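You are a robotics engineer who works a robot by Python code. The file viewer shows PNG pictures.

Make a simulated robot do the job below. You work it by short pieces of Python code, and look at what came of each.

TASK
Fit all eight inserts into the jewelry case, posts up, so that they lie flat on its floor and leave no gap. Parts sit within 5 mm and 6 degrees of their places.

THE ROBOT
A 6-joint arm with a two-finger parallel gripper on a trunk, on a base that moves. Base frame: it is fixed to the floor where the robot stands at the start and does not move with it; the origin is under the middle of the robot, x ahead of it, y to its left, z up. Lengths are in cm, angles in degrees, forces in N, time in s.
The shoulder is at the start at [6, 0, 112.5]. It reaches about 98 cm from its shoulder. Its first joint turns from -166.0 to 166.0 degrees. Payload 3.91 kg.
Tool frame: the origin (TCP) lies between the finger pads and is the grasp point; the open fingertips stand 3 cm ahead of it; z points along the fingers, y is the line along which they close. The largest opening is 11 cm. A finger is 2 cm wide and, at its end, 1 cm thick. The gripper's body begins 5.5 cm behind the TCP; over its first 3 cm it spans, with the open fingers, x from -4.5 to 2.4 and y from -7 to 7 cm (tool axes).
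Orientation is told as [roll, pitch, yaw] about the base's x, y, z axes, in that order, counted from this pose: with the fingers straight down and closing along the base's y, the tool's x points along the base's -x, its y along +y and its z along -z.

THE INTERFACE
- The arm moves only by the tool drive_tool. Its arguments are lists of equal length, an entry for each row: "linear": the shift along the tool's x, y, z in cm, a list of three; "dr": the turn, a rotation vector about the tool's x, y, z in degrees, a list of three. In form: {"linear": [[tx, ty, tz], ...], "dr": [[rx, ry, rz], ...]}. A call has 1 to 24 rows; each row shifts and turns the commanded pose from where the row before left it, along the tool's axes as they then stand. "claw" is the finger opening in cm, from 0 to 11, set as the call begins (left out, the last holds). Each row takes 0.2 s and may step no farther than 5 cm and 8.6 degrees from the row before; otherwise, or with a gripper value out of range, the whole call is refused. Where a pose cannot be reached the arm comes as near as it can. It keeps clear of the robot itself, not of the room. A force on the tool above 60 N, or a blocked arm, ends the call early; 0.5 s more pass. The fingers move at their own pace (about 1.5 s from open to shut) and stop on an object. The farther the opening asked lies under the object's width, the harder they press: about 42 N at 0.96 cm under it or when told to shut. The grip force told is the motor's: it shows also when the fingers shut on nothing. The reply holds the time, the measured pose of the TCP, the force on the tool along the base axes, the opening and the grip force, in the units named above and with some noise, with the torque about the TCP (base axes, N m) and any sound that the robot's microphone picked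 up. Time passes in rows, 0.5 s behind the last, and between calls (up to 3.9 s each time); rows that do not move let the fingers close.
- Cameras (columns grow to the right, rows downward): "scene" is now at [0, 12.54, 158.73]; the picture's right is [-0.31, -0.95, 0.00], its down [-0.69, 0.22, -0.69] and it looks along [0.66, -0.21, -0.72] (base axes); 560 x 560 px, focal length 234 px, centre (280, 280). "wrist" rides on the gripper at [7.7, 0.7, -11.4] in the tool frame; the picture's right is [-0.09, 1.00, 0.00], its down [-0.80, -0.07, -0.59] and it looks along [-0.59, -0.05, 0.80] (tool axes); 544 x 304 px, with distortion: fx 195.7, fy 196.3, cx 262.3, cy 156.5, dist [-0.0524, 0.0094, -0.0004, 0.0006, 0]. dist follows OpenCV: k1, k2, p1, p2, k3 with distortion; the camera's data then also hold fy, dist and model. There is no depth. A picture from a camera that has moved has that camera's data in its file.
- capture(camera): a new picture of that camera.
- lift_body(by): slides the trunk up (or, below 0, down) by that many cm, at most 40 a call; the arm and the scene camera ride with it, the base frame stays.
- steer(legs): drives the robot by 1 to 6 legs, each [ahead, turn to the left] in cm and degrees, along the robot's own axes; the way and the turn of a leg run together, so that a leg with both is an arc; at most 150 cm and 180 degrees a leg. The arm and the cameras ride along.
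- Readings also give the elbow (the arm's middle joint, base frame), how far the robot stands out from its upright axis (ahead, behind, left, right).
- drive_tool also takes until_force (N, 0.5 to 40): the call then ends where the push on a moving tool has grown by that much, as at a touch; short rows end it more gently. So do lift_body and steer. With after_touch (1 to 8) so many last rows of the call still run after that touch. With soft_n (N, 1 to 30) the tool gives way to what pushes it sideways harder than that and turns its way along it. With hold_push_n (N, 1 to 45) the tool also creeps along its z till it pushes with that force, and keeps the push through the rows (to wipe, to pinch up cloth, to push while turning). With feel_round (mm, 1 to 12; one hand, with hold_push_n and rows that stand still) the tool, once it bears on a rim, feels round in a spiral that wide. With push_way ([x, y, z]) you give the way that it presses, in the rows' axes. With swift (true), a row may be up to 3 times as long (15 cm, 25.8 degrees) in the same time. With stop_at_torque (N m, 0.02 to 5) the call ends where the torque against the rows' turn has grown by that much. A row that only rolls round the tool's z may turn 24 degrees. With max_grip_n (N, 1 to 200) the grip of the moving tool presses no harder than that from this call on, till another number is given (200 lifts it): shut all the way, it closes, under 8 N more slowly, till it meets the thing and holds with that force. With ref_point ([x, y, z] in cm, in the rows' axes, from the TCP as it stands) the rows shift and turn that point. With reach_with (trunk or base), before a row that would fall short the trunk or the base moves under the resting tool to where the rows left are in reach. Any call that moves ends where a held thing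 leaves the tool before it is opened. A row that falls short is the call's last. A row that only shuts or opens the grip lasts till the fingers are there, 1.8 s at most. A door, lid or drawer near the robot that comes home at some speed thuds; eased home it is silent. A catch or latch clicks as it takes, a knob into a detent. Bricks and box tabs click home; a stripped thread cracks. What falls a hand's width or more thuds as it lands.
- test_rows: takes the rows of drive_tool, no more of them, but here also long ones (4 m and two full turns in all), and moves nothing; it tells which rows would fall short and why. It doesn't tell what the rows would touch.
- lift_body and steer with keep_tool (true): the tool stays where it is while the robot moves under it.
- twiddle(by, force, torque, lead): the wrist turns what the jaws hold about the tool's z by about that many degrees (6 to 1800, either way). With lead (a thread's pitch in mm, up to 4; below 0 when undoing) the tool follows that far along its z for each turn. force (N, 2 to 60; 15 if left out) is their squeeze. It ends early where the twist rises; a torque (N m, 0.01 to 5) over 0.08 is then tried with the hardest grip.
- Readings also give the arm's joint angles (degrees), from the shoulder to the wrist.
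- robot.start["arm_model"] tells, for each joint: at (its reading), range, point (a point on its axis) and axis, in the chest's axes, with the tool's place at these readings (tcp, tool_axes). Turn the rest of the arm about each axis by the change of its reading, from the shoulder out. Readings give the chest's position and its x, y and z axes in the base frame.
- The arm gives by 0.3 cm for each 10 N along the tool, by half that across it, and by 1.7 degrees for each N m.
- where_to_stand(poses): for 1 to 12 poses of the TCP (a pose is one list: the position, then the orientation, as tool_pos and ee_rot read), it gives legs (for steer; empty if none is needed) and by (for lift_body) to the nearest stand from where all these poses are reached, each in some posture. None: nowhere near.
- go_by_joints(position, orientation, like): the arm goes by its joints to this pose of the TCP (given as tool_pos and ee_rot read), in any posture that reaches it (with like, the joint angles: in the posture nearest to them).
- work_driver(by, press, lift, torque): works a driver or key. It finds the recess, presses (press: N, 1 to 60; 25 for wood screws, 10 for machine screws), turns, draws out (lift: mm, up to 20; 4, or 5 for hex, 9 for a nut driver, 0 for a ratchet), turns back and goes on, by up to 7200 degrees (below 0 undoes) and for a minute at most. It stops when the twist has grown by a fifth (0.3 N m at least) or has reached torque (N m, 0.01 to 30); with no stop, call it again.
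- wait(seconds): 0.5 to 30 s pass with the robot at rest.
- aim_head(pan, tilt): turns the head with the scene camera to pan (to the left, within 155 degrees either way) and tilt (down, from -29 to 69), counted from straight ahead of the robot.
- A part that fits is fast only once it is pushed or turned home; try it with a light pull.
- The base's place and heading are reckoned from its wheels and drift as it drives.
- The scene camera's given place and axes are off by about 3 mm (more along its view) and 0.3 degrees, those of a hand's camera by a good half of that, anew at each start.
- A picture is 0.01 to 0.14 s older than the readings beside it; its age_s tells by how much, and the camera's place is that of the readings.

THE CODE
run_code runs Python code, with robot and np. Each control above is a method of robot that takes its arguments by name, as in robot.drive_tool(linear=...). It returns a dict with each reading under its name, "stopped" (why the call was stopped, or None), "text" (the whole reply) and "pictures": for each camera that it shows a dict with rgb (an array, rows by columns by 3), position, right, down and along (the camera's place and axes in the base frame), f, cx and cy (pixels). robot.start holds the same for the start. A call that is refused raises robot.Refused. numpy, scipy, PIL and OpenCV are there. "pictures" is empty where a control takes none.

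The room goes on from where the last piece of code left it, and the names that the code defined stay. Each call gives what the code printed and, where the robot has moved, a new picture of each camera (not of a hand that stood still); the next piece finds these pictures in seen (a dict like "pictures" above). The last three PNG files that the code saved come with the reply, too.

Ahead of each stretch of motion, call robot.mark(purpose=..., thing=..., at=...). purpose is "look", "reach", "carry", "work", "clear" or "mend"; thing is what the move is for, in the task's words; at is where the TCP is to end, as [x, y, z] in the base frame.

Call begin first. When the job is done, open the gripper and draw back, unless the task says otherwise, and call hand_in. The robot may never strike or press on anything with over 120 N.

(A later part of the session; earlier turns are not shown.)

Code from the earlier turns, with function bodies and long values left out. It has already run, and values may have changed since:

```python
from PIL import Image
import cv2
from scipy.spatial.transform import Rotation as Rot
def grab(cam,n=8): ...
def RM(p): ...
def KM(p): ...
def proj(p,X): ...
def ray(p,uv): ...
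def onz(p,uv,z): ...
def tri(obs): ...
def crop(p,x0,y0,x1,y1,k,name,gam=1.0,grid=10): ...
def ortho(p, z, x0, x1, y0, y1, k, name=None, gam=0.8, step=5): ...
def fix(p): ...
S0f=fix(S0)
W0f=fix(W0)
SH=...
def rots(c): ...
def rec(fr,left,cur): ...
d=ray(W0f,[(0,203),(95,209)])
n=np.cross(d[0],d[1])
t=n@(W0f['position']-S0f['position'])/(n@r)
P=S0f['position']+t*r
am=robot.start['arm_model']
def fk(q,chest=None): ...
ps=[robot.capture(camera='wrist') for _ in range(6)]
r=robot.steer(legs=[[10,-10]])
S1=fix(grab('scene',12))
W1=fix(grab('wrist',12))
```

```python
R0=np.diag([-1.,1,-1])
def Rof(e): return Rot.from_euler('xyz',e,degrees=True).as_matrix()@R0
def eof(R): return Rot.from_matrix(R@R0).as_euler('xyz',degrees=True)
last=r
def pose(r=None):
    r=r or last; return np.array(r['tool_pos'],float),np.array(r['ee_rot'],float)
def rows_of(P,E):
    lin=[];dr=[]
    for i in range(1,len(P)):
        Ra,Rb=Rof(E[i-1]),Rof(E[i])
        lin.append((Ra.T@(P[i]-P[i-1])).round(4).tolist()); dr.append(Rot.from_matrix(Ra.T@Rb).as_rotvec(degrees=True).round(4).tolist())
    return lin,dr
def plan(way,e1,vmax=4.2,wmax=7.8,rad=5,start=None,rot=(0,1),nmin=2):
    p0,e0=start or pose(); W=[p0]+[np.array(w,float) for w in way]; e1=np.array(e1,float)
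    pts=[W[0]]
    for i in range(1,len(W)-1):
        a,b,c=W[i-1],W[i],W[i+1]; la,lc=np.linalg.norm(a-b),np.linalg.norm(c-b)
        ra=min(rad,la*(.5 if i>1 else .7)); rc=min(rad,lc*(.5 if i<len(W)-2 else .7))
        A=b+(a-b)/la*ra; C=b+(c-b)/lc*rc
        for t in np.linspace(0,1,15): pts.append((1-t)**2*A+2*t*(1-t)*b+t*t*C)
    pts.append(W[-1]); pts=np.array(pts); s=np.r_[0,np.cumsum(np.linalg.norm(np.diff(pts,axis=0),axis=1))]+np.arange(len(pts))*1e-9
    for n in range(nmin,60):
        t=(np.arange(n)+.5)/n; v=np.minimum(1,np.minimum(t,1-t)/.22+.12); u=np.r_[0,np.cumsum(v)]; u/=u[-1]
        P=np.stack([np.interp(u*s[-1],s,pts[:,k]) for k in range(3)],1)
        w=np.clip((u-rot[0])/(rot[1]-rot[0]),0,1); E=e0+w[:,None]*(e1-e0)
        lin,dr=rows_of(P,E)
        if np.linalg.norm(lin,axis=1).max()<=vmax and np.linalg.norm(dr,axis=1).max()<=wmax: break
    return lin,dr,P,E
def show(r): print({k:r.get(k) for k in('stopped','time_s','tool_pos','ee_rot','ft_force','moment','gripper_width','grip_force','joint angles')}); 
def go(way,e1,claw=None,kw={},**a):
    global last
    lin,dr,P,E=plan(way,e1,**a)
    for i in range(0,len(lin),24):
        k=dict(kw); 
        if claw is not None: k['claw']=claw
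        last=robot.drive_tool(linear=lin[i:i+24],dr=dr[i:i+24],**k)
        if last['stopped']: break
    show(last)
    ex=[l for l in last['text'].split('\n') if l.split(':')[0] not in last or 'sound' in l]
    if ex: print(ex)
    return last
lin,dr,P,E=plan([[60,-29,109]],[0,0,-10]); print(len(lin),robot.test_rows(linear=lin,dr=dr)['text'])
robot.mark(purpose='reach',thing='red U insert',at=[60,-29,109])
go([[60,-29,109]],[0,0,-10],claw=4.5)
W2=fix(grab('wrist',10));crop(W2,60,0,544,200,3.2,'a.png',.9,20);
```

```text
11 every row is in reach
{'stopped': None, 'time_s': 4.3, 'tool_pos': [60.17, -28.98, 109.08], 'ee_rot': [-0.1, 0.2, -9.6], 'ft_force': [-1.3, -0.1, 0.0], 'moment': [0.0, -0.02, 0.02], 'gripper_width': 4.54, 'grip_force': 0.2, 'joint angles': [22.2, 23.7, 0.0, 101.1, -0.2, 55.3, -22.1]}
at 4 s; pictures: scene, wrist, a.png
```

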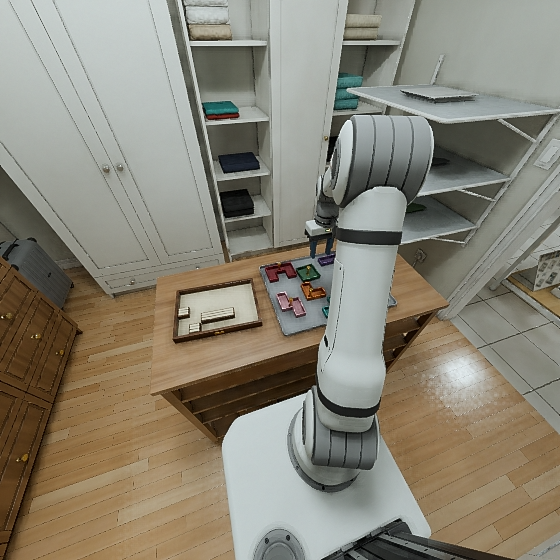

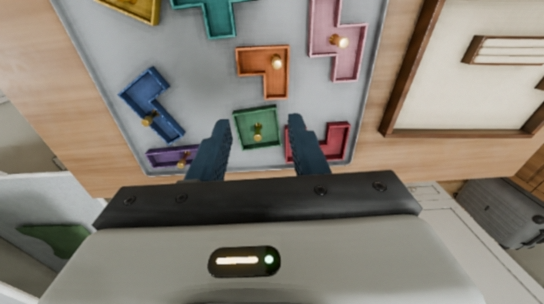

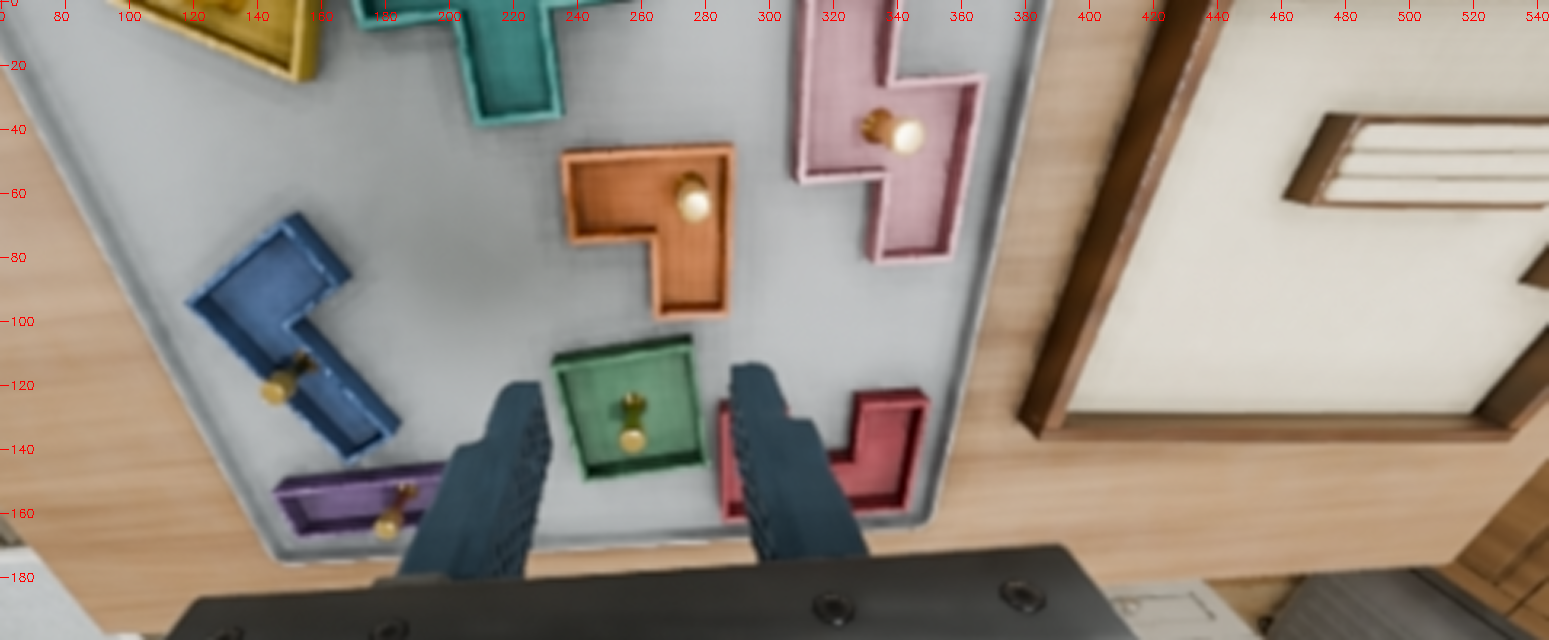

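```python
S2=fix(grab('scene',12)); print(W2['position'],W2['along'],W2['right'],S2['position'])
crop(W2,225,10,375,155,8,'a.png',.9,10);crop(W2,110,60,210,175,9,'b.png',.8,10);crop(W2,370,0,544,145,8,'c.png',.8,10)
for n,a,b in [('green',(308,267),(257.3,137)),('orange',(310.3,289.3),(276.3,63)),('pink',(290.2,299),(343,42)),('blue',(352.6,255.3),(145.3,122)),('purple',(336,252.7),(180.7,164))]:
    print(n,*tri([(S1,a),(W2,b)]))
```

```text
[ 52.71 -26.76 120.55] [ 0.5726 -0.151  -0.8058] [ 2.540e-01  9.672e-01 -8.000e-04] [ 12.16  12.   158.73]
green [ 69.58017593 -31.69722122  91.70040709] [array([0.88, 0.64]), array([1.78, 1.94])]
orange [ 58.83218922 -25.97884608  91.60476929] [array([1.03, 0.42]), array([2.43, 1.92])]
pink [ 58.4893317  -16.88701006  91.23956822] [array([0.79, 0.53]), array([1.75, 1.98])]
blue [ 58.02826815 -41.20780109 102.96162983] [array([-1.86,  0.91]), array([-7.8 ,  1.13])]
purple [ 68.93964033 -44.7628734   95.26790673] [array([ 0.63, -0.08]), array([1.66, 0.13])]
at 4 s; pictures: a.png, b.png, c.png
```

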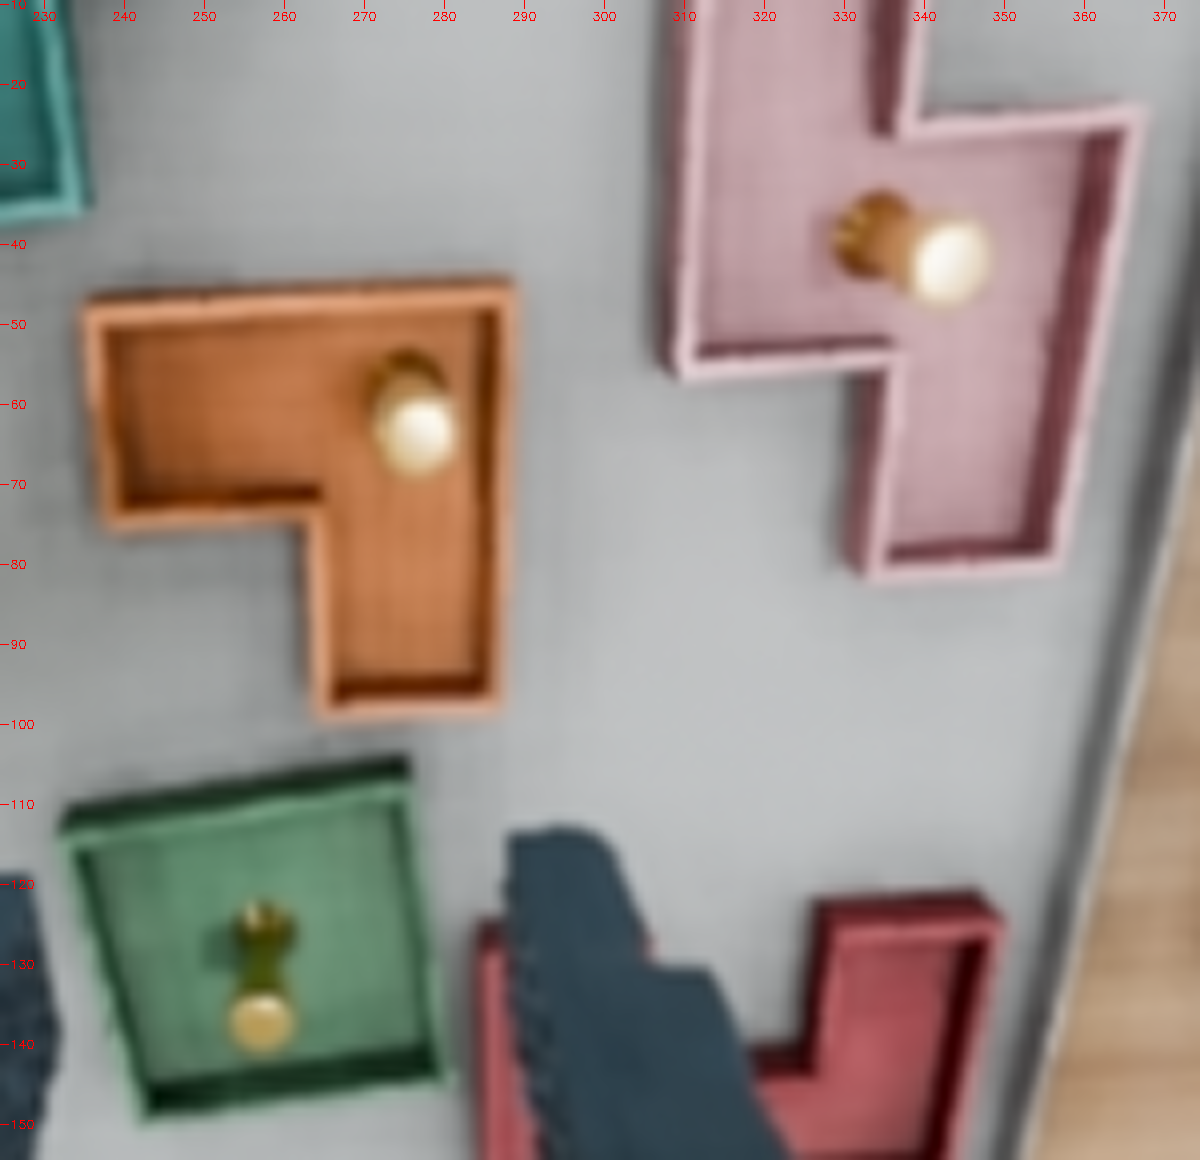

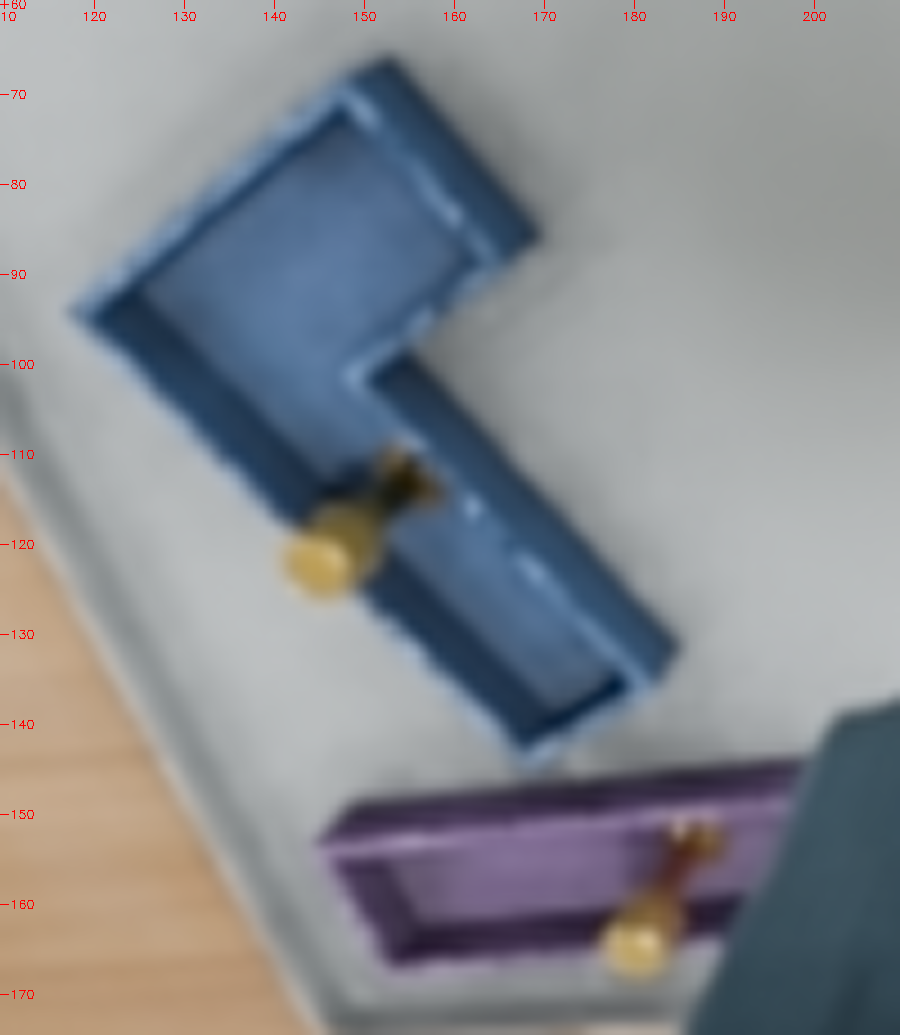

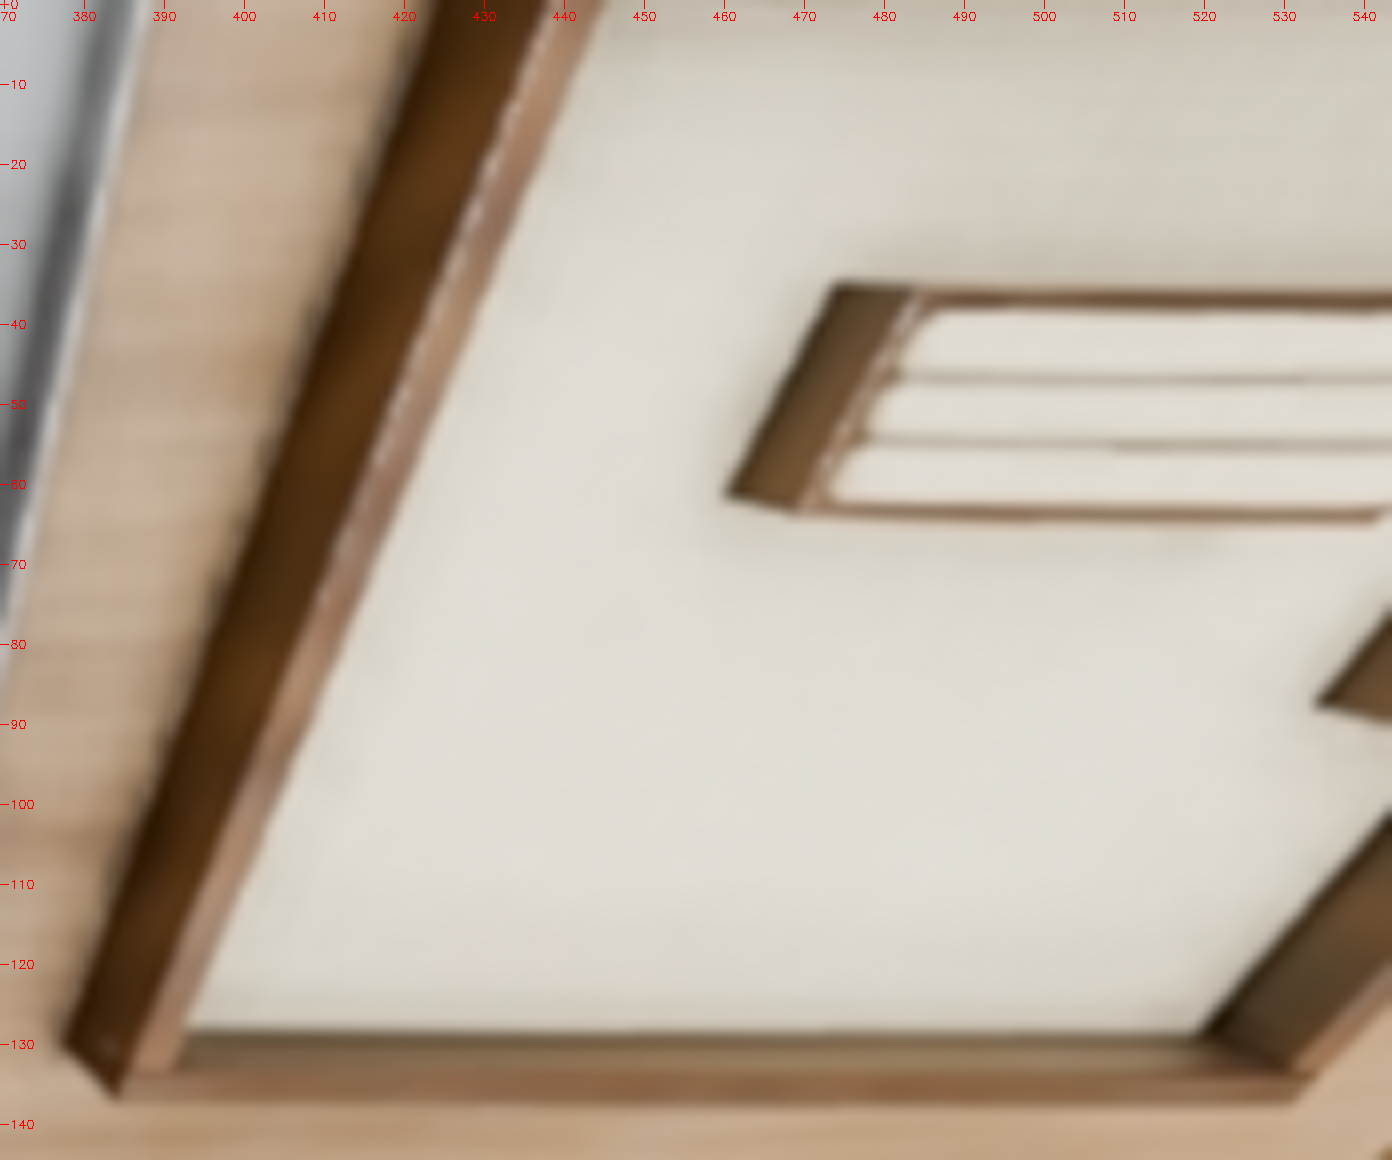

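```python
import os,time
print(os.cpu_count())
POST={'red':(1.5,1.5),'green':(1,1),'purple':(2,.5),'blue':(1.5,1.5),'pink':(1,1.5),'orange':(.5,.5),'teal':(1.5,.5),'yellow':(1,.5)}
def outline(cells):
    cells=set(cells);nx={}
    for c,r in cells:
        if (c,r-1) not in cells: nx[(c,r)]=(c+1,r)
        if (c+1,r) not in cells: nx[(c+1,r)]=(c+1,r+1)
        if (c,r+1) not in cells: nx[(c+1,r+1)]=(c,r+1)
        if (c-1,r) not in cells: nx[(c,r+1)]=(c,r)
    p=min(nx);Lp=[p]
    while nx[Lp[-1]]!=p: Lp.append(nx[Lp[-1]])
    V=np.array(Lp,float);d1=V-np.roll(V,1,0);d2=np.roll(V,-1,0)-V
    k=np.abs(d1-d2).sum(1)>0;V,d1,d2=V[k],d1[k],d2[k]
    N=np.c_[-d1[:,1],d1[:,0]]+np.c_[-d2[:,1],d2[:,0]]
    return V,N,d2
OUT={n:outline(c) for n,c in SH.items()}
def Rz(a): return Rot.from_euler('z',a,degrees=True).as_matrix()
def dcode(d): return {(1,0):0,(0,1):1,(-1,0):2,(0,-1):3}[(int(d[0]),int(d[1]))]
def z3(V,z): return np.c_[V,np.full(len(V),z)]
def walls(V,D,z0,z1,tag,inward=False):
    F=[]
    for i in range(len(V)):
        j=(i+1)%len(V); q=np.array([[*V[i],z0],[*V[j],z0],[*V[j],z1],[*V[i],z1]])
        F.append((tag+str(dcode(D[i])),q[::-1] if inward else q))
    return F
def rim(Vo,Vi,z,tag):
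    return [(tag,z3(np.array([Vo[i],Vo[(i+1)%len(Vo)],Vi[(i+1)%len(Vo)],Vi[i]]),z)) for i in range(len(Vo))]
def cyl(c,r,z0,z1,tag,top=None,n=14):
    a=np.arange(n)*2*np.pi/n;V=np.c_[np.cos(a),np.sin(a)]*r+c
    return [(tag,np.array([[*V[i],z0],[*V[(i+1)%n],z0],[*V[(i+1)%n],z1],[*V[i],z1]])) for i in range(n)]+[(top or tag,z3(V,z1))]
def piece_local(n,T,post='mask'):
    V,N,D=OUT[n];V=(V-POST[n])*T['c'];Vo=V+N*T['g'];Vi=V+N*(T['g']+T['t'])
    F=walls(Vo,D,0,T['h'],n+'o')+walls(Vi,D,T['fl'],T['h'],n+'i',True)+rim(Vo,Vi,T['h'],n+'r')+[(n+'f',z3(Vi,T['fl']))]
    pc=np.array([T.get(n+'.pa',0),T.get(n+'.pb',0)])
    if post=='mask': F+=cyl(pc,.9,T['fl'],T['ph']+.1,'X',n=8)
    elif post=='fit': F+=cyl(pc,T['pr'],T['ph']-T['hh'],T['ph'],n+'ps',n+'pt',20)+cyl(pc,T['sr'],T['fl'],T['ph']-T['hh'],n+'pm')+cyl(pc,.85,T['fl'],T['fl']+.3,'X',n=8)
    return F
def frame(x,y,z,th,rx=0,ry=0): return Rot.from_euler('xy',[rx,ry],degrees=True).as_matrix()@Rz(th-90),np.array([x,y,z])
def xf(F,R,p): return [(t,q@R.T+p) for t,q in F]
def piece(n,T,key=None,post='mask',z=None):
    k=key or n
    return xf(piece_local(n,T,post),*frame(T[k+'.x'],T[k+'.y'],(T['ztray'] if z is None else z)+T.get(k+'.z',0),T[k+'.th'],T.get(k+'.rx',0),T.get(k+'.ry',0)))
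RECT=outline([(0,0)])
def case(T):
    V,N,D=RECT;c=T['c'];Vi=(V-.5)*[7*c,5*c]-N*T['cg'];Vo=Vi-N*T['ct'];zf=T['zf']
    F=walls(Vo,D,T['zt'],zf+T['ch'],'Co')+walls(Vi,D,zf,zf+T['ch'],'Ci',True)+rim(Vo,Vi,zf+T['ch'],'Cr')+[('Cf',z3(Vi,zf))]
    for (a,b,w) in[(1,0,1),(0,2,1),(2,1,3)]:
        B=(V*[w,1]+[a-3.5,b-2.5])*c+N*T['bg']; Bi=B+N*T['bt']
        F+=walls(B,D,zf,zf+T['bh'],'Bo')+rim(B,Bi,zf+T['bh'],'Br')+[('Bf',z3(Bi,zf+T['bh']))]
        Bm=B+N*(T['bt']+.25); F+=walls(Bm,D,zf+T['bh'],zf+T['bh']+.3,'X')+[('X',z3(Bm,zf+T['bh']+.3))]
    F=[('X' if t[0]=='X' else t,q) for t,q in F]
    y=Vo[0,1]; F+=[('X',np.array([[-1.8,y-.4,T['zt']+.2],[1.8,y-.4,T['zt']+.2],[1.8,y-.4,zf+T['ch']],[-1.8,y-.4,zf+T['ch']]]))]
    return xf(F,*frame(T['C.x'],T['C.y'],0,T['C.th']))
# mount (nominal), tool <- camera
_Rt=Rof(last['ee_rot']); MR=_Rt.T@RM(W2).T; MP=_Rt.T@(W2['position']-np.array(last['tool_pos'])); print(MR.T,MP)
def mkview(p,w=None,name=''):
    v=dict(p=p,name=name,w=w,K=KM(p),R=RM(p),pos=np.array(p['position'],float))
    im=p['rgb'].astype(np.float32);H,Wd=im.shape[:2];ok=np.ones((H,Wd),np.uint8)
    if 'dist' in p:
        mx,my=cv2.initUndistortRectifyMap(v['K'],np.array(p['dist'],float),None,v['K'],(Wd,H),cv2.CV_32FC1)
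        cv2.fillPoly(ok,[np.array([(0,304),(88,224),(118,183),(394,167),(424,206),(424,212),(500,304)])],0)
        if w is not None:
            for sg in(-1,1):
                Pq=np.array([[x,sg*(w/2+y),z] for z,xx,yy in[(3.1,.95,1.0),(.5,1.25,1.45),(-.5,1.3,1.9),(-5.5,1.5,2.2)] for x in(-xx,xx) for y in(-.1,yy)])
                uv=proj(dict(p,position=MP,right=MR[:,0],down=MR[:,1],along=MR[:,2]),Pq)
                hm=np.zeros_like(ok);cv2.fillConvexPoly(hm,cv2.convexHull(uv.round().astype(np.int32)),1);ok[cv2.dilate(hm,np.ones((5,5),np.uint8))>0]=0
        im=cv2.remap(im,mx,my,cv2.INTER_CUBIC);ok=cv2.remap(ok,mx,my,cv2.INTER_NEAREST)
    ok[:2]=0;ok[:,:2]=0;ok[:,-2:]=0
    v['im']=im;v['ok']=ok;return v
def cam(v,T):
    pre=v.get('ext','e');n=v['name']
    dR=Rot.from_rotvec([T.get(pre+'.r%d'%i,0)+T.get(n+'.r%d'%i,0) for i in range(3)],degrees=True).as_matrix()
    dp=np.array([T.get(pre+'.p%d'%i,0)+T.get(n+'.p%d'%i,0) for i in range(3)])
    return dR.T@v['R'],v['pos']+v['R'].T@dp
SS=4
def raster(v,F,R,pos,roi,ids):
    x0,y0,x1,y1=roi;K=v['K'];Wd,H=(x1-x0)*SS,(y1-y0)*SS
    ID=np.zeros((H,Wd),np.uint8);Z=np.zeros((H,Wd),np.float32)
    xs=((x0-.5+(np.arange(Wd)+.5)/SS-K[0,2])/K[0,0]).astype(np.float32);ys=((y0-.5+(np.arange(H)+.5)/SS-K[1,2])/K[1,1]).astype(np.float32)
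    for t,q in F:
        Y=(q-pos)@R.T
        if Y[:,2].min()<1: continue
        Y2=np.roll(Y,-1,0); nn=np.array([(Y[:,1]*Y2[:,2]-Y[:,2]*Y2[:,1]).sum(),(Y[:,2]*Y2[:,0]-Y[:,0]*Y2[:,2]).sum(),(Y[:,0]*Y2[:,1]-Y[:,1]*Y2[:,0]).sum()]);d=nn@Y[0]
        if d>=-1e-9: continue
        u=(Y[:,0]/Y[:,2]*K[0,0]+K[0,2]-x0+.5)*SS-.5;w=(Y[:,1]/Y[:,2]*K[1,1]+K[1,2]-y0+.5)*SS-.5
        a0,a1,b0,b1=max(int(u.min()),0),min(int(u.max())+2,Wd),max(int(w.min()),0),min(int(w.max())+2,H)
        if a0>=a1 or b0>=b1: continue
        yy=np.arange(b0,b1)[:,None];xx=np.arange(a0,a1,dtype=np.float32)[None];m=np.zeros((b1-b0,a1-a0),bool)
        for i in range(len(u)):
            j=(i+1)%len(u)
            lo,hi=max(int(np.ceil(min(w[i],w[j])))-b0,0),min(int(np.ceil(max(w[i],w[j])))-b0,b1-b0)
            if hi>lo: m[lo:hi]^=xx<(u[i]+(yy[lo:hi]-w[i])*(u[j]-u[i])/(w[j]-w[i])).astype(np.float32)
        nn=(nn/d).astype(np.float32);iz=(nn[0]*xs[a0:a1])[None]+(nn[1]*ys[b0:b1]+nn[2])[:,None]
        Zs=Z[b0:b1,a0:a1];m&=iz>Zs;np.copyto(Zs,iz,where=m)
        if t not in ids: ids[t]=len(ids)
        np.copyto(ID[b0:b1,a0:a1],np.uint8(ids[t]),where=m)
    return ID
def pproj(v,T,X):
    R,pos=cam(v,T);Y=(np.asarray(X,float)-pos)@R.T;return Y[...,:2]/Y[...,2:]*[v['K'][0,0],v['K'][1,1]]+v['K'][:2,2]
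def getroi(v,T,F,pad=7):
    uv=pproj(v,T,np.vstack([q for t,q in F]));H,Wd=v['ok'].shape
    if 'dist' in v['p']: H=min(H,v.get('vmax',200))
    return (max(int(uv[:,0].min())-pad,0),max(int(uv[:,1].min())-pad,0),min(int(uv[:,0].max())+pad,Wd),min(int(uv[:,1].max())+pad,H))
def overlay(v,T,F,k=5,roi=None,name=None,gam=.8):
    roi=roi or getroi(v,T,F,12);x0,y0,x1,y1=roi
    ID=raster(v,F,*cam(v,T),roi,{'bg':0,'X':1})
    im=np.clip(cv2.resize(255*(np.clip(v['im'][y0:y1,x0:x1],0,255)/255)**gam,None,fx=k,fy=k,interpolation=cv2.INTER_CUBIC),0,255).astype(np.uint8)
    ID=cv2.resize(ID,im.shape[1::-1],interpolation=cv2.INTER_NEAREST_EXACT);ok=cv2.resize(v['ok'][y0:y1,x0:x1],im.shape[1::-1],interpolation=cv2.INTER_NEAREST)
    e=np.zeros(ID.shape,bool);e[1:]|=ID[1:]!=ID[:-1];e[:,1:]|=ID[:,1:]!=ID[:,:-1]
    im[e&(ok>0)]=(0,255,255);eo=cv2.morphologyEx(ok,cv2.MORPH_GRADIENT,np.ones((2,2),np.uint8));im[eo>0]=(255,0,255)
    if name: Image.fromarray(im).save(name)
    return im
T=dict(c=4.,g=.12,t=.28,h=1.8,fl=.25,ph=5.,pr=.72,hh=1.2,sr=.45,ztray=86.5,zt=86.2,zf=86.8,ch=2.,cg=.1,ct=1.,bg=.1,bt=.3,bh=1.6)
T.update({'C.x':71.3,'C.y':8.1,'C.th':-14.3})
for n,(x,y,th) in dict(red=(78.8,-22.3,-10),green=(70,-31.8,-3),purple=(73,-48,-8),blue=(62.5,-49.8,17),pink=(59,-16.8,-9),orange=(59.2,-26,-12),teal=(48.8,-31.8,-9),yellow=(47,-43.7,-35)).items():
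    T[n+'.x'],T[n+'.y'],T[n+'.th']=x,y,th
V1=mkview(W1,10.97,'V1');V2=mkview(W2,4.54,'V2')
allF=lambda T:case(T)+[f for n in SH for f in piece(n,T)]
t0=time.time();overlay(V2,T,allF(T),3,(0,0,544,200),'a.png');print(time.time()-t0);overlay(V1,T,allF(T),4,(200,100,544,230),'b.png');
```

```text
2
[[-0.08916754  0.99601581 -0.00128847]
 [-0.80056353 -0.07243935 -0.5948534 ]
 [-0.59257673 -0.05201011  0.80383317]] [  7.76574776   0.92484319 -11.44459378]
0.4300670623779297
at 4 s; pictures: a.png, b.png
```

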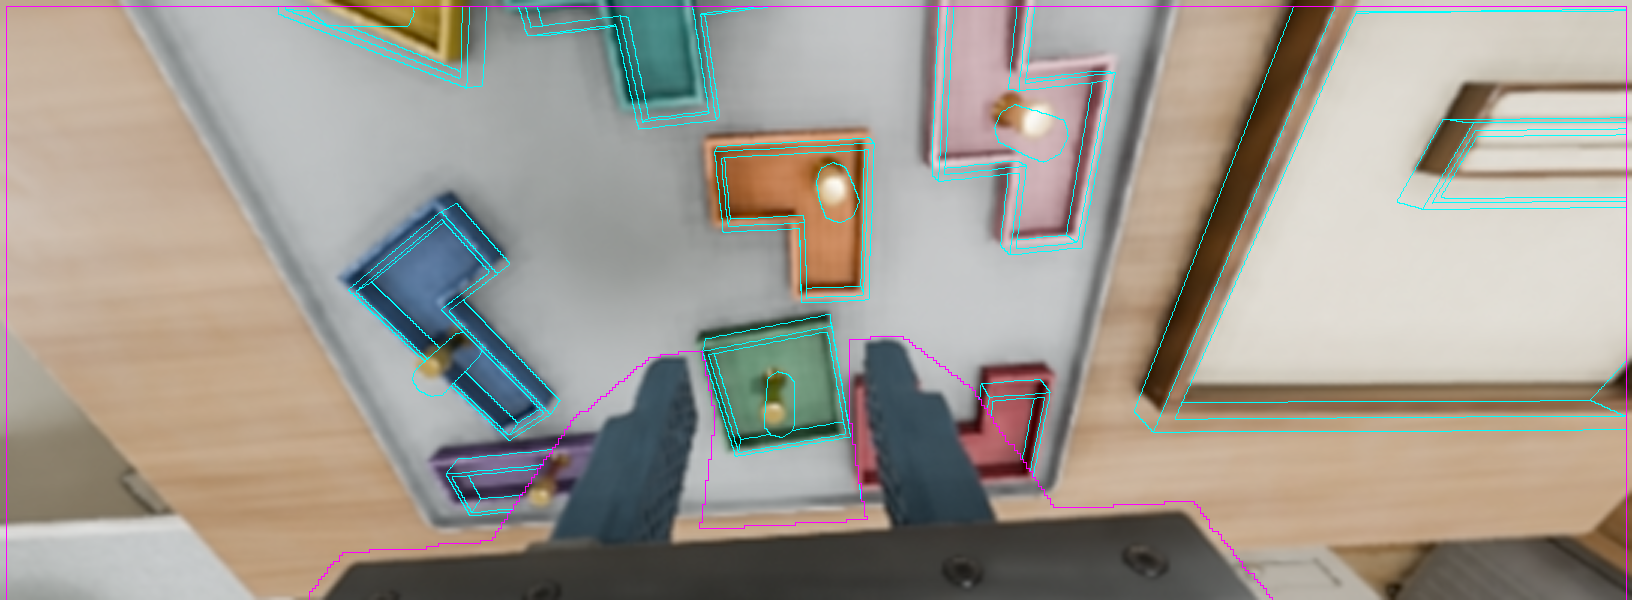

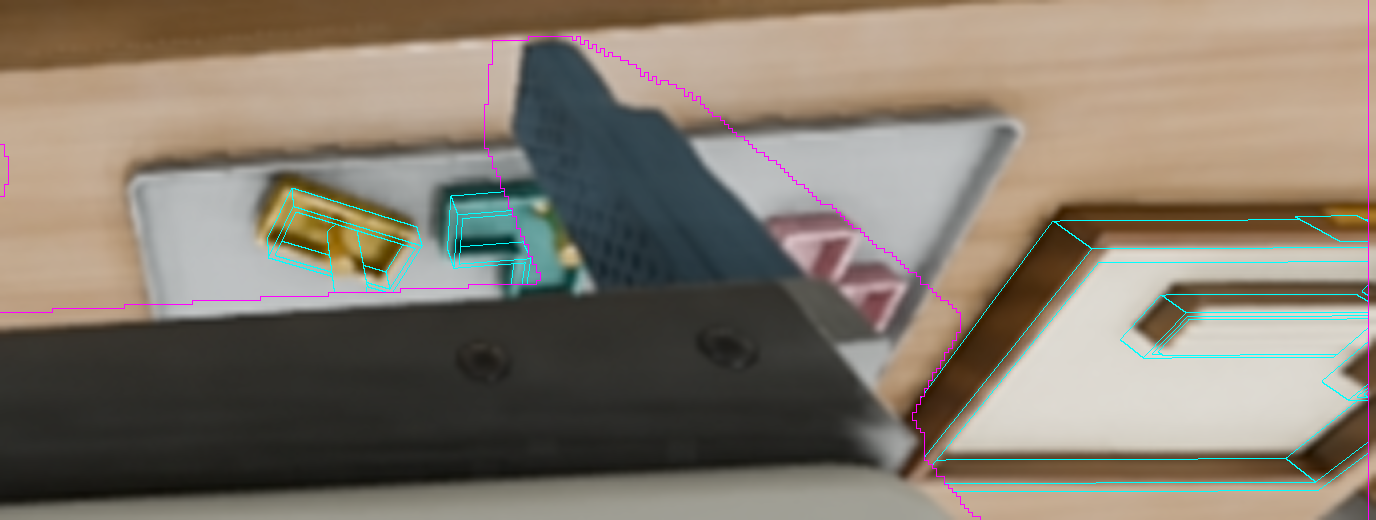

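```python
TL=12
def cover(v,T,F,roi,ids,sig):
    ID=raster(v,F,*cam(v,T),roi,ids);H,Wd=ID.shape[0]//SS,ID.shape[1]//SS;nf=len(ids)
    key=(H,Wd)
    if key not in _pix: _pix.clear(); _pix[key]=((np.arange(H*SS)//SS)[:,None]*Wd+(np.arange(Wd*SS)//SS)[None]).astype(np.int32)
    A=np.bincount((_pix[key]*nf+ID).ravel(),minlength=H*Wd*nf).reshape(H,Wd,nf).astype(np.float32)/SS**2
    return cv2.GaussianBlur(A,(0,0),sig,borderType=cv2.BORDER_REPLICATE).reshape(H,Wd,nf)
_pix={}
def tiles(A,tl):
    H,Wd,C=A.shape;A=np.pad(A,((0,-H%tl),(0,-Wd%tl),(0,0)));H,Wd,_=A.shape
    return A.reshape(H//tl,tl,Wd//tl,tl,C).transpose(0,2,1,3,4).reshape(-1,tl*tl,C)
def step_of(k):
    s=k.split('.')[-1]
    return .25 if s in('th','rx','ry') else .08 if s in('r0','r1','r2') else .01 if s=='c' else .04
def lin_term(term,T,free,extra=0,ridge=.3,deriv=True,tl=TL):
    v,fn=term[:2];F=fn(T);roi=getroi(v,T,[f for f in F if f[0]!='X'],5+int(2*extra));x0,y0,x1,y1=roi
    if x1-x0<6 or y1-y0<6: return None
    ids={'bg':0,'X':1}
    for t,q in F: ids.setdefault(t,len(ids))
    s0=v.get('sig',.85);sig=np.hypot(s0,extra);A=cover(v,T,F,roi,ids,sig)
    im=v['im'] if not extra else cv2.GaussianBlur(v['im'],(0,0),extra)
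    ok=v['ok'] if not extra else cv2.erode(v['ok'],np.ones((1+2*int(extra),)*2,np.uint8))
    w=ok[y0:y1,x0:x1]*(A[...,1]<.03)*(cv2.dilate((A.max(-1)<.9).astype(np.uint8),np.ones((3,3),np.uint8))>0)
    wt=tiles(w[...,None].astype(np.float32),tl);sel=wt.sum((1,2))>5
    if sel.sum()<2: return None
    wt=wt[sel];At=tiles(A,tl)[sel];It=tiles(im[y0:y1,x0:x1],tl)[sel];nf=A.shape[-1];w0=wt.copy()
    for it in range(3):
        Aw=At*wt;G=Aw.transpose(0,2,1)@At;b=Aw.transpose(0,2,1)@It
        cm=np.linalg.solve(G.sum(0)+.05*np.eye(nf),b.sum(0)+.05*100);Gi=np.linalg.inv(G+ridge*np.eye(nf,dtype=np.float32)).astype(np.float32)
        col=(Gi@(b+ridge*cm)).astype(np.float32);res=It-At@col;e=np.sqrt((res**2).mean(-1,keepdims=True))
        sc=max(np.median(e[w0>0]),1.5)
        if it<2: wt=w0/(1+(e/(2.5*sc))**2)
    if not deriv: return sc,int(w0.sum())
    J=[];ks=[];R,pos=cam(v,T);Q=np.vstack([q for t,q in F])
    for k in free:
        T2=dict(T);h=step_of(k);T2[k]=T.get(k,0)+h;F2=fn(T2);R2,p2=cam(v,T2)
        if np.abs((np.vstack([q for t,q in F2])-p2)@R2.T-(Q-pos)@R.T).max()<1e-7: continue
        T3=dict(T);T3[k]=T.get(k,0)-h
        d=tiles(cover(v,T2,F2,roi,ids,sig)-cover(v,T3,fn(T3),roi,ids,sig),tl)[sel]@col/(2*h)
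        J.append(d);ks.append(k)
    if not J: return None
    sw=np.sqrt(wt);Jp=np.stack([((d-At@(Gi@(Aw.transpose(0,2,1)@d)))*sw).ravel() for d in J],1);Jr=np.stack([(d*sw).ravel() for d in J],1)
    s2=sc**2*25
    Hm=(Jr.T@Jp)/s2
    return ks,(Hm+Hm.T)/2,Jr.T@(res*sw).ravel()/s2,sc
def fit(terms,T,free,its=3,extra=0,prior=None,verbose=True,ridge=.3,tl=TL):
    keys=list(free);T=dict(T);P0=prior or dict(T);ix={k:i for i,k in enumerate(keys)}
    for it in range(its):
        Hh=np.diag([1/free[k]**2 for k in keys]);g=np.array([(P0.get(k,0)-T.get(k,0))/free[k]**2 for k in keys]);scs=[]
        for term in terms:
            o=lin_term(term,T,keys,extra,ridge,tl=tl)
            if o is None: continue
            i=[ix[k] for k in o[0]];Hh[np.ix_(i,i)]+=o[1];g[i]+=o[2];scs.append(round(float(o[3]),1))
        d=np.linalg.solve(Hh,g)
        for k,x in zip(keys,d): T[k]=T.get(k,0)+x
        if np.abs(d/[step_of(k) for k in keys]).max()<.12: break
    sd=np.sqrt(np.abs(np.diag(np.linalg.inv(Hh))))
    if verbose: print(it+1,scs,' '.join('%s=%.3f±%.2f'%(k,T[k],s) for k,s in zip(keys,sd)),'| last step %.2f'%np.abs(d/[step_of(k) for k in keys]).max())
    return T
def pf(n,s=1,a=5): return {n+'.x':s,n+'.y':s,n+'.th':a}
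def c2f(terms,T,free,**k):
    P0=dict(T)
    T=fit(terms,T,free,4,2.5,P0,False,ridge=3,tl=24);T=fit(terms,T,free,3,1.2,P0,False,ridge=1,tl=16);return fit(terms,T,free,4,0,P0,**k)
t0=time.time()
for n in SH: T[n+'.x']-=.6;T[n+'.y']-=.1
T['C.x']-=1.
for n in['orange','pink','green','blue']: T=c2f([(V2,lambda T,n=n:piece(n,T))],T,pf(n))
print(time.time()-t0)
overlay(V2,T,allF(T),5,(100,0,400,180),'a.png');
```

```text
4 [6.1] orange.x=58.716±0.01 orange.y=-26.221±0.01 orange.th=-12.945±0.09 | last step 0.30
4 [6.1] pink.x=58.416±0.01 pink.y=-17.007±0.01 pink.th=-10.189±0.08 | last step 0.25
4 [4.6] green.x=69.622±0.01 green.y=-32.047±0.01 green.th=-5.055±0.14 | last step 0.24
4 [4.7] blue.x=61.941±0.01 blue.y=-49.745±0.01 blue.th=16.183±0.10 | last step 0.26
2.083059549331665
at 4 s; pictures: a.png
```

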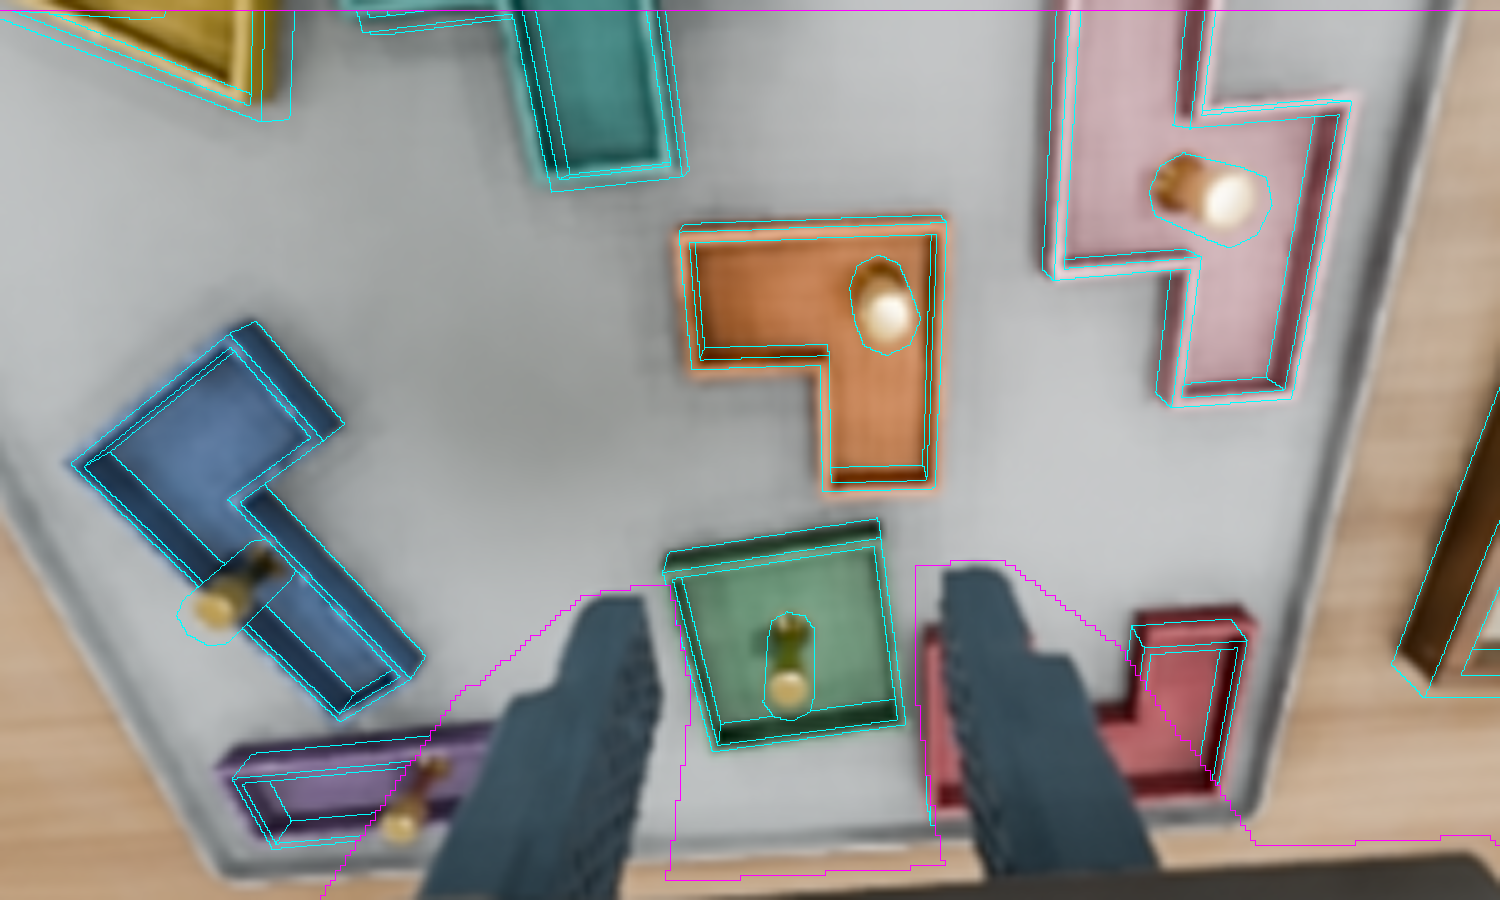

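```python
t0=time.time()
VS=mkview(S1,None,'VS');VS['ext']='s';VS['sig']=.55
pt=lambda v,n:(v,lambda T,n=n:piece(n,T))
T=c2f([pt(VS,n) for n in['orange','pink','green','blue']],T,{'s.r0':.5,'s.r1':.5,'s.r2':.3})
for n in['red','purple','teal','yellow']: T=c2f([pt(VS,n),pt(V2,n),pt(V1,n)],T,pf(n))
T=c2f([(VS,case),(V2,case),(V1,case)],T,pf('C'))
fr={'c':.2,'g':.1,'t':.1,'h':.3,'fl':.1,'ztray':.6,'zf':.6,'zt':.6,'ch':.4,'cg':.1,'ct':.3,'bg':.1,'bh':.4,'bt':.1}
for n in list(SH)+['C']: fr.update(pf(n))
ext={**{'e.r%d'%i:.2 for i in range(3)},**{'e.p%d'%i:.17 for i in range(3)}}
sext={**{'s.r%d'%i:.4 for i in range(3)},**{'s.p%d'%i:.3 for i in range(3)}}
def vn(n,a=.08,b=.04): return {**{n+'.r%d'%i:a for i in range(3)},**{n+'.p%d'%i:b for i in range(3)}}
terms=[pt(v,n) for v in(VS,V2) for n in SH]+[pt(V1,'yellow'),pt(V1,'teal')]+[(v,case) for v in(VS,V1,V2)]
P0={k:x for k,x in T.items() if not k.startswith('s.')}
T=fit(terms,T,{**fr,**ext,**sext,**vn('V1'),**vn('V2')},3,0,P0)
print(time.time()-t0)
overlay(V2,T,allF(T),3,(0,0,544,200),'a.png');overlay(V1,T,allF(T),4,(200,100,544,230),'b.png');overlay(VS,T,allF(T),7,(165,240,395,350),'c.png');
```

```text
4 [10.1, 11.0, 8.1, 8.5] s.r0=-0.465±0.01 s.r1=0.279±0.01 s.r2=0.015±0.06 | last step 1.45
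4 [9.5, 6.5] red.x=77.485±0.02 red.y=-22.182±0.02 red.th=-10.330±0.22 | last step 0.40
4 [9.1, 3.8] purple.x=71.802±0.01 purple.y=-48.565±0.02 purple.th=-7.650±0.17 | last step 0.11
4 [8.2, 6.0, 5.9] teal.x=48.059±0.01 teal.y=-32.133±0.01 teal.th=-9.848±0.14 | last step 0.26
4 [9.8, 6.1, 6.8] yellow.x=45.851±0.01 yellow.y=-43.867±0.01 yellow.th=-37.036±0.19 | last step 0.74
4 [9.6, 4.2, 6.1] C.x=69.955±0.00 C.y=8.313±0.00 C.th=-14.291±0.02 | last step 0.32
3 [9.4, 7.4, 8.5, 7.8, 9.8, 9.7, 7.5, 9.0, 5.0, 3.6, 3.6, 3.9, 4.8, 4.7, 4.4, 4.6, 5.2, 5.1, 8.5, 3.7, 3.3] c=4.002±0.00 g=0.034±0.00 t=0.294±0.00 h=1.867±0.01 fl=0.180±0.02 ztray=86.511±0.01 zf=86.834±0.01 zt=85.989±0.01 ch=2.011±0.01 cg=0.100±0.01 ct=0.993±0.00 bg=0.143±0.00 bh=1.614±0.01 bt=0.240±0.01 red.x=77.565±0.02 red.y=-22.157±0.01 red.th=-10.590±0.15 green.x=69.682±0.01 green.y=-32.003±0.01 green.th=-5.212±0.10 purple.x=71.883±0.02 purple.y=-48.435±0.02 purple.th=-7.843±0.14 blue.x=61.954±0.01 blue.y=-49.735±0.02 blue.th=16.033±0.08 pink.x=58.350±0.01 pink.y=-16.967±0.01 pink.th=-10.185±0.05 orange.x=58.778±0.01 orange.y=-26.216±0.01 orange.th=-12.614±0.06 teal.x=47.993±0.01 teal.y=-31.975±0.01 teal.th=-10.242±0.10 yellow.x=45.763±0.01 yellow.y=-43.769±0.01 yellow.th=-37.892±0.14 C.x=69.891±0.01 C.y=8.324±0.01 C.th=-14.267±0.02 e.r0=0.081±0.06 e.r1=0.013±0.06 e.r2=-0.054±0.06 e.p0=0.098±0.03 e.p1=-0.022±0.03 e.p2=0.064±0.03 s.r0=-0.413±0.01 s.r1=0.213±0.01 s.r2=0.140±0.02 s.p0=0.001±0.02 s.p1=0.078±0.02 s.p2=-0.249±0.02 V1.r0=0.067±0.06 V1.r1=0.045±0.06 V1.r2=-0.016±0.05 V1.p0=0.038±0.03 V1.p1=-0.032±0.03 V1.p2=0.017±0.03 V2.r0=-0.054±0.06 V2.r1=-0.043±0.06 V2.r2=0.007±0.05 V2.p0=-0.032±0.03 V2.p1=0.031±0.03 V2.p2=-0.014±0.03 | last step 2.16
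28.070085048675537
at 4 s; pictures: a.png, b.png, c.png
```

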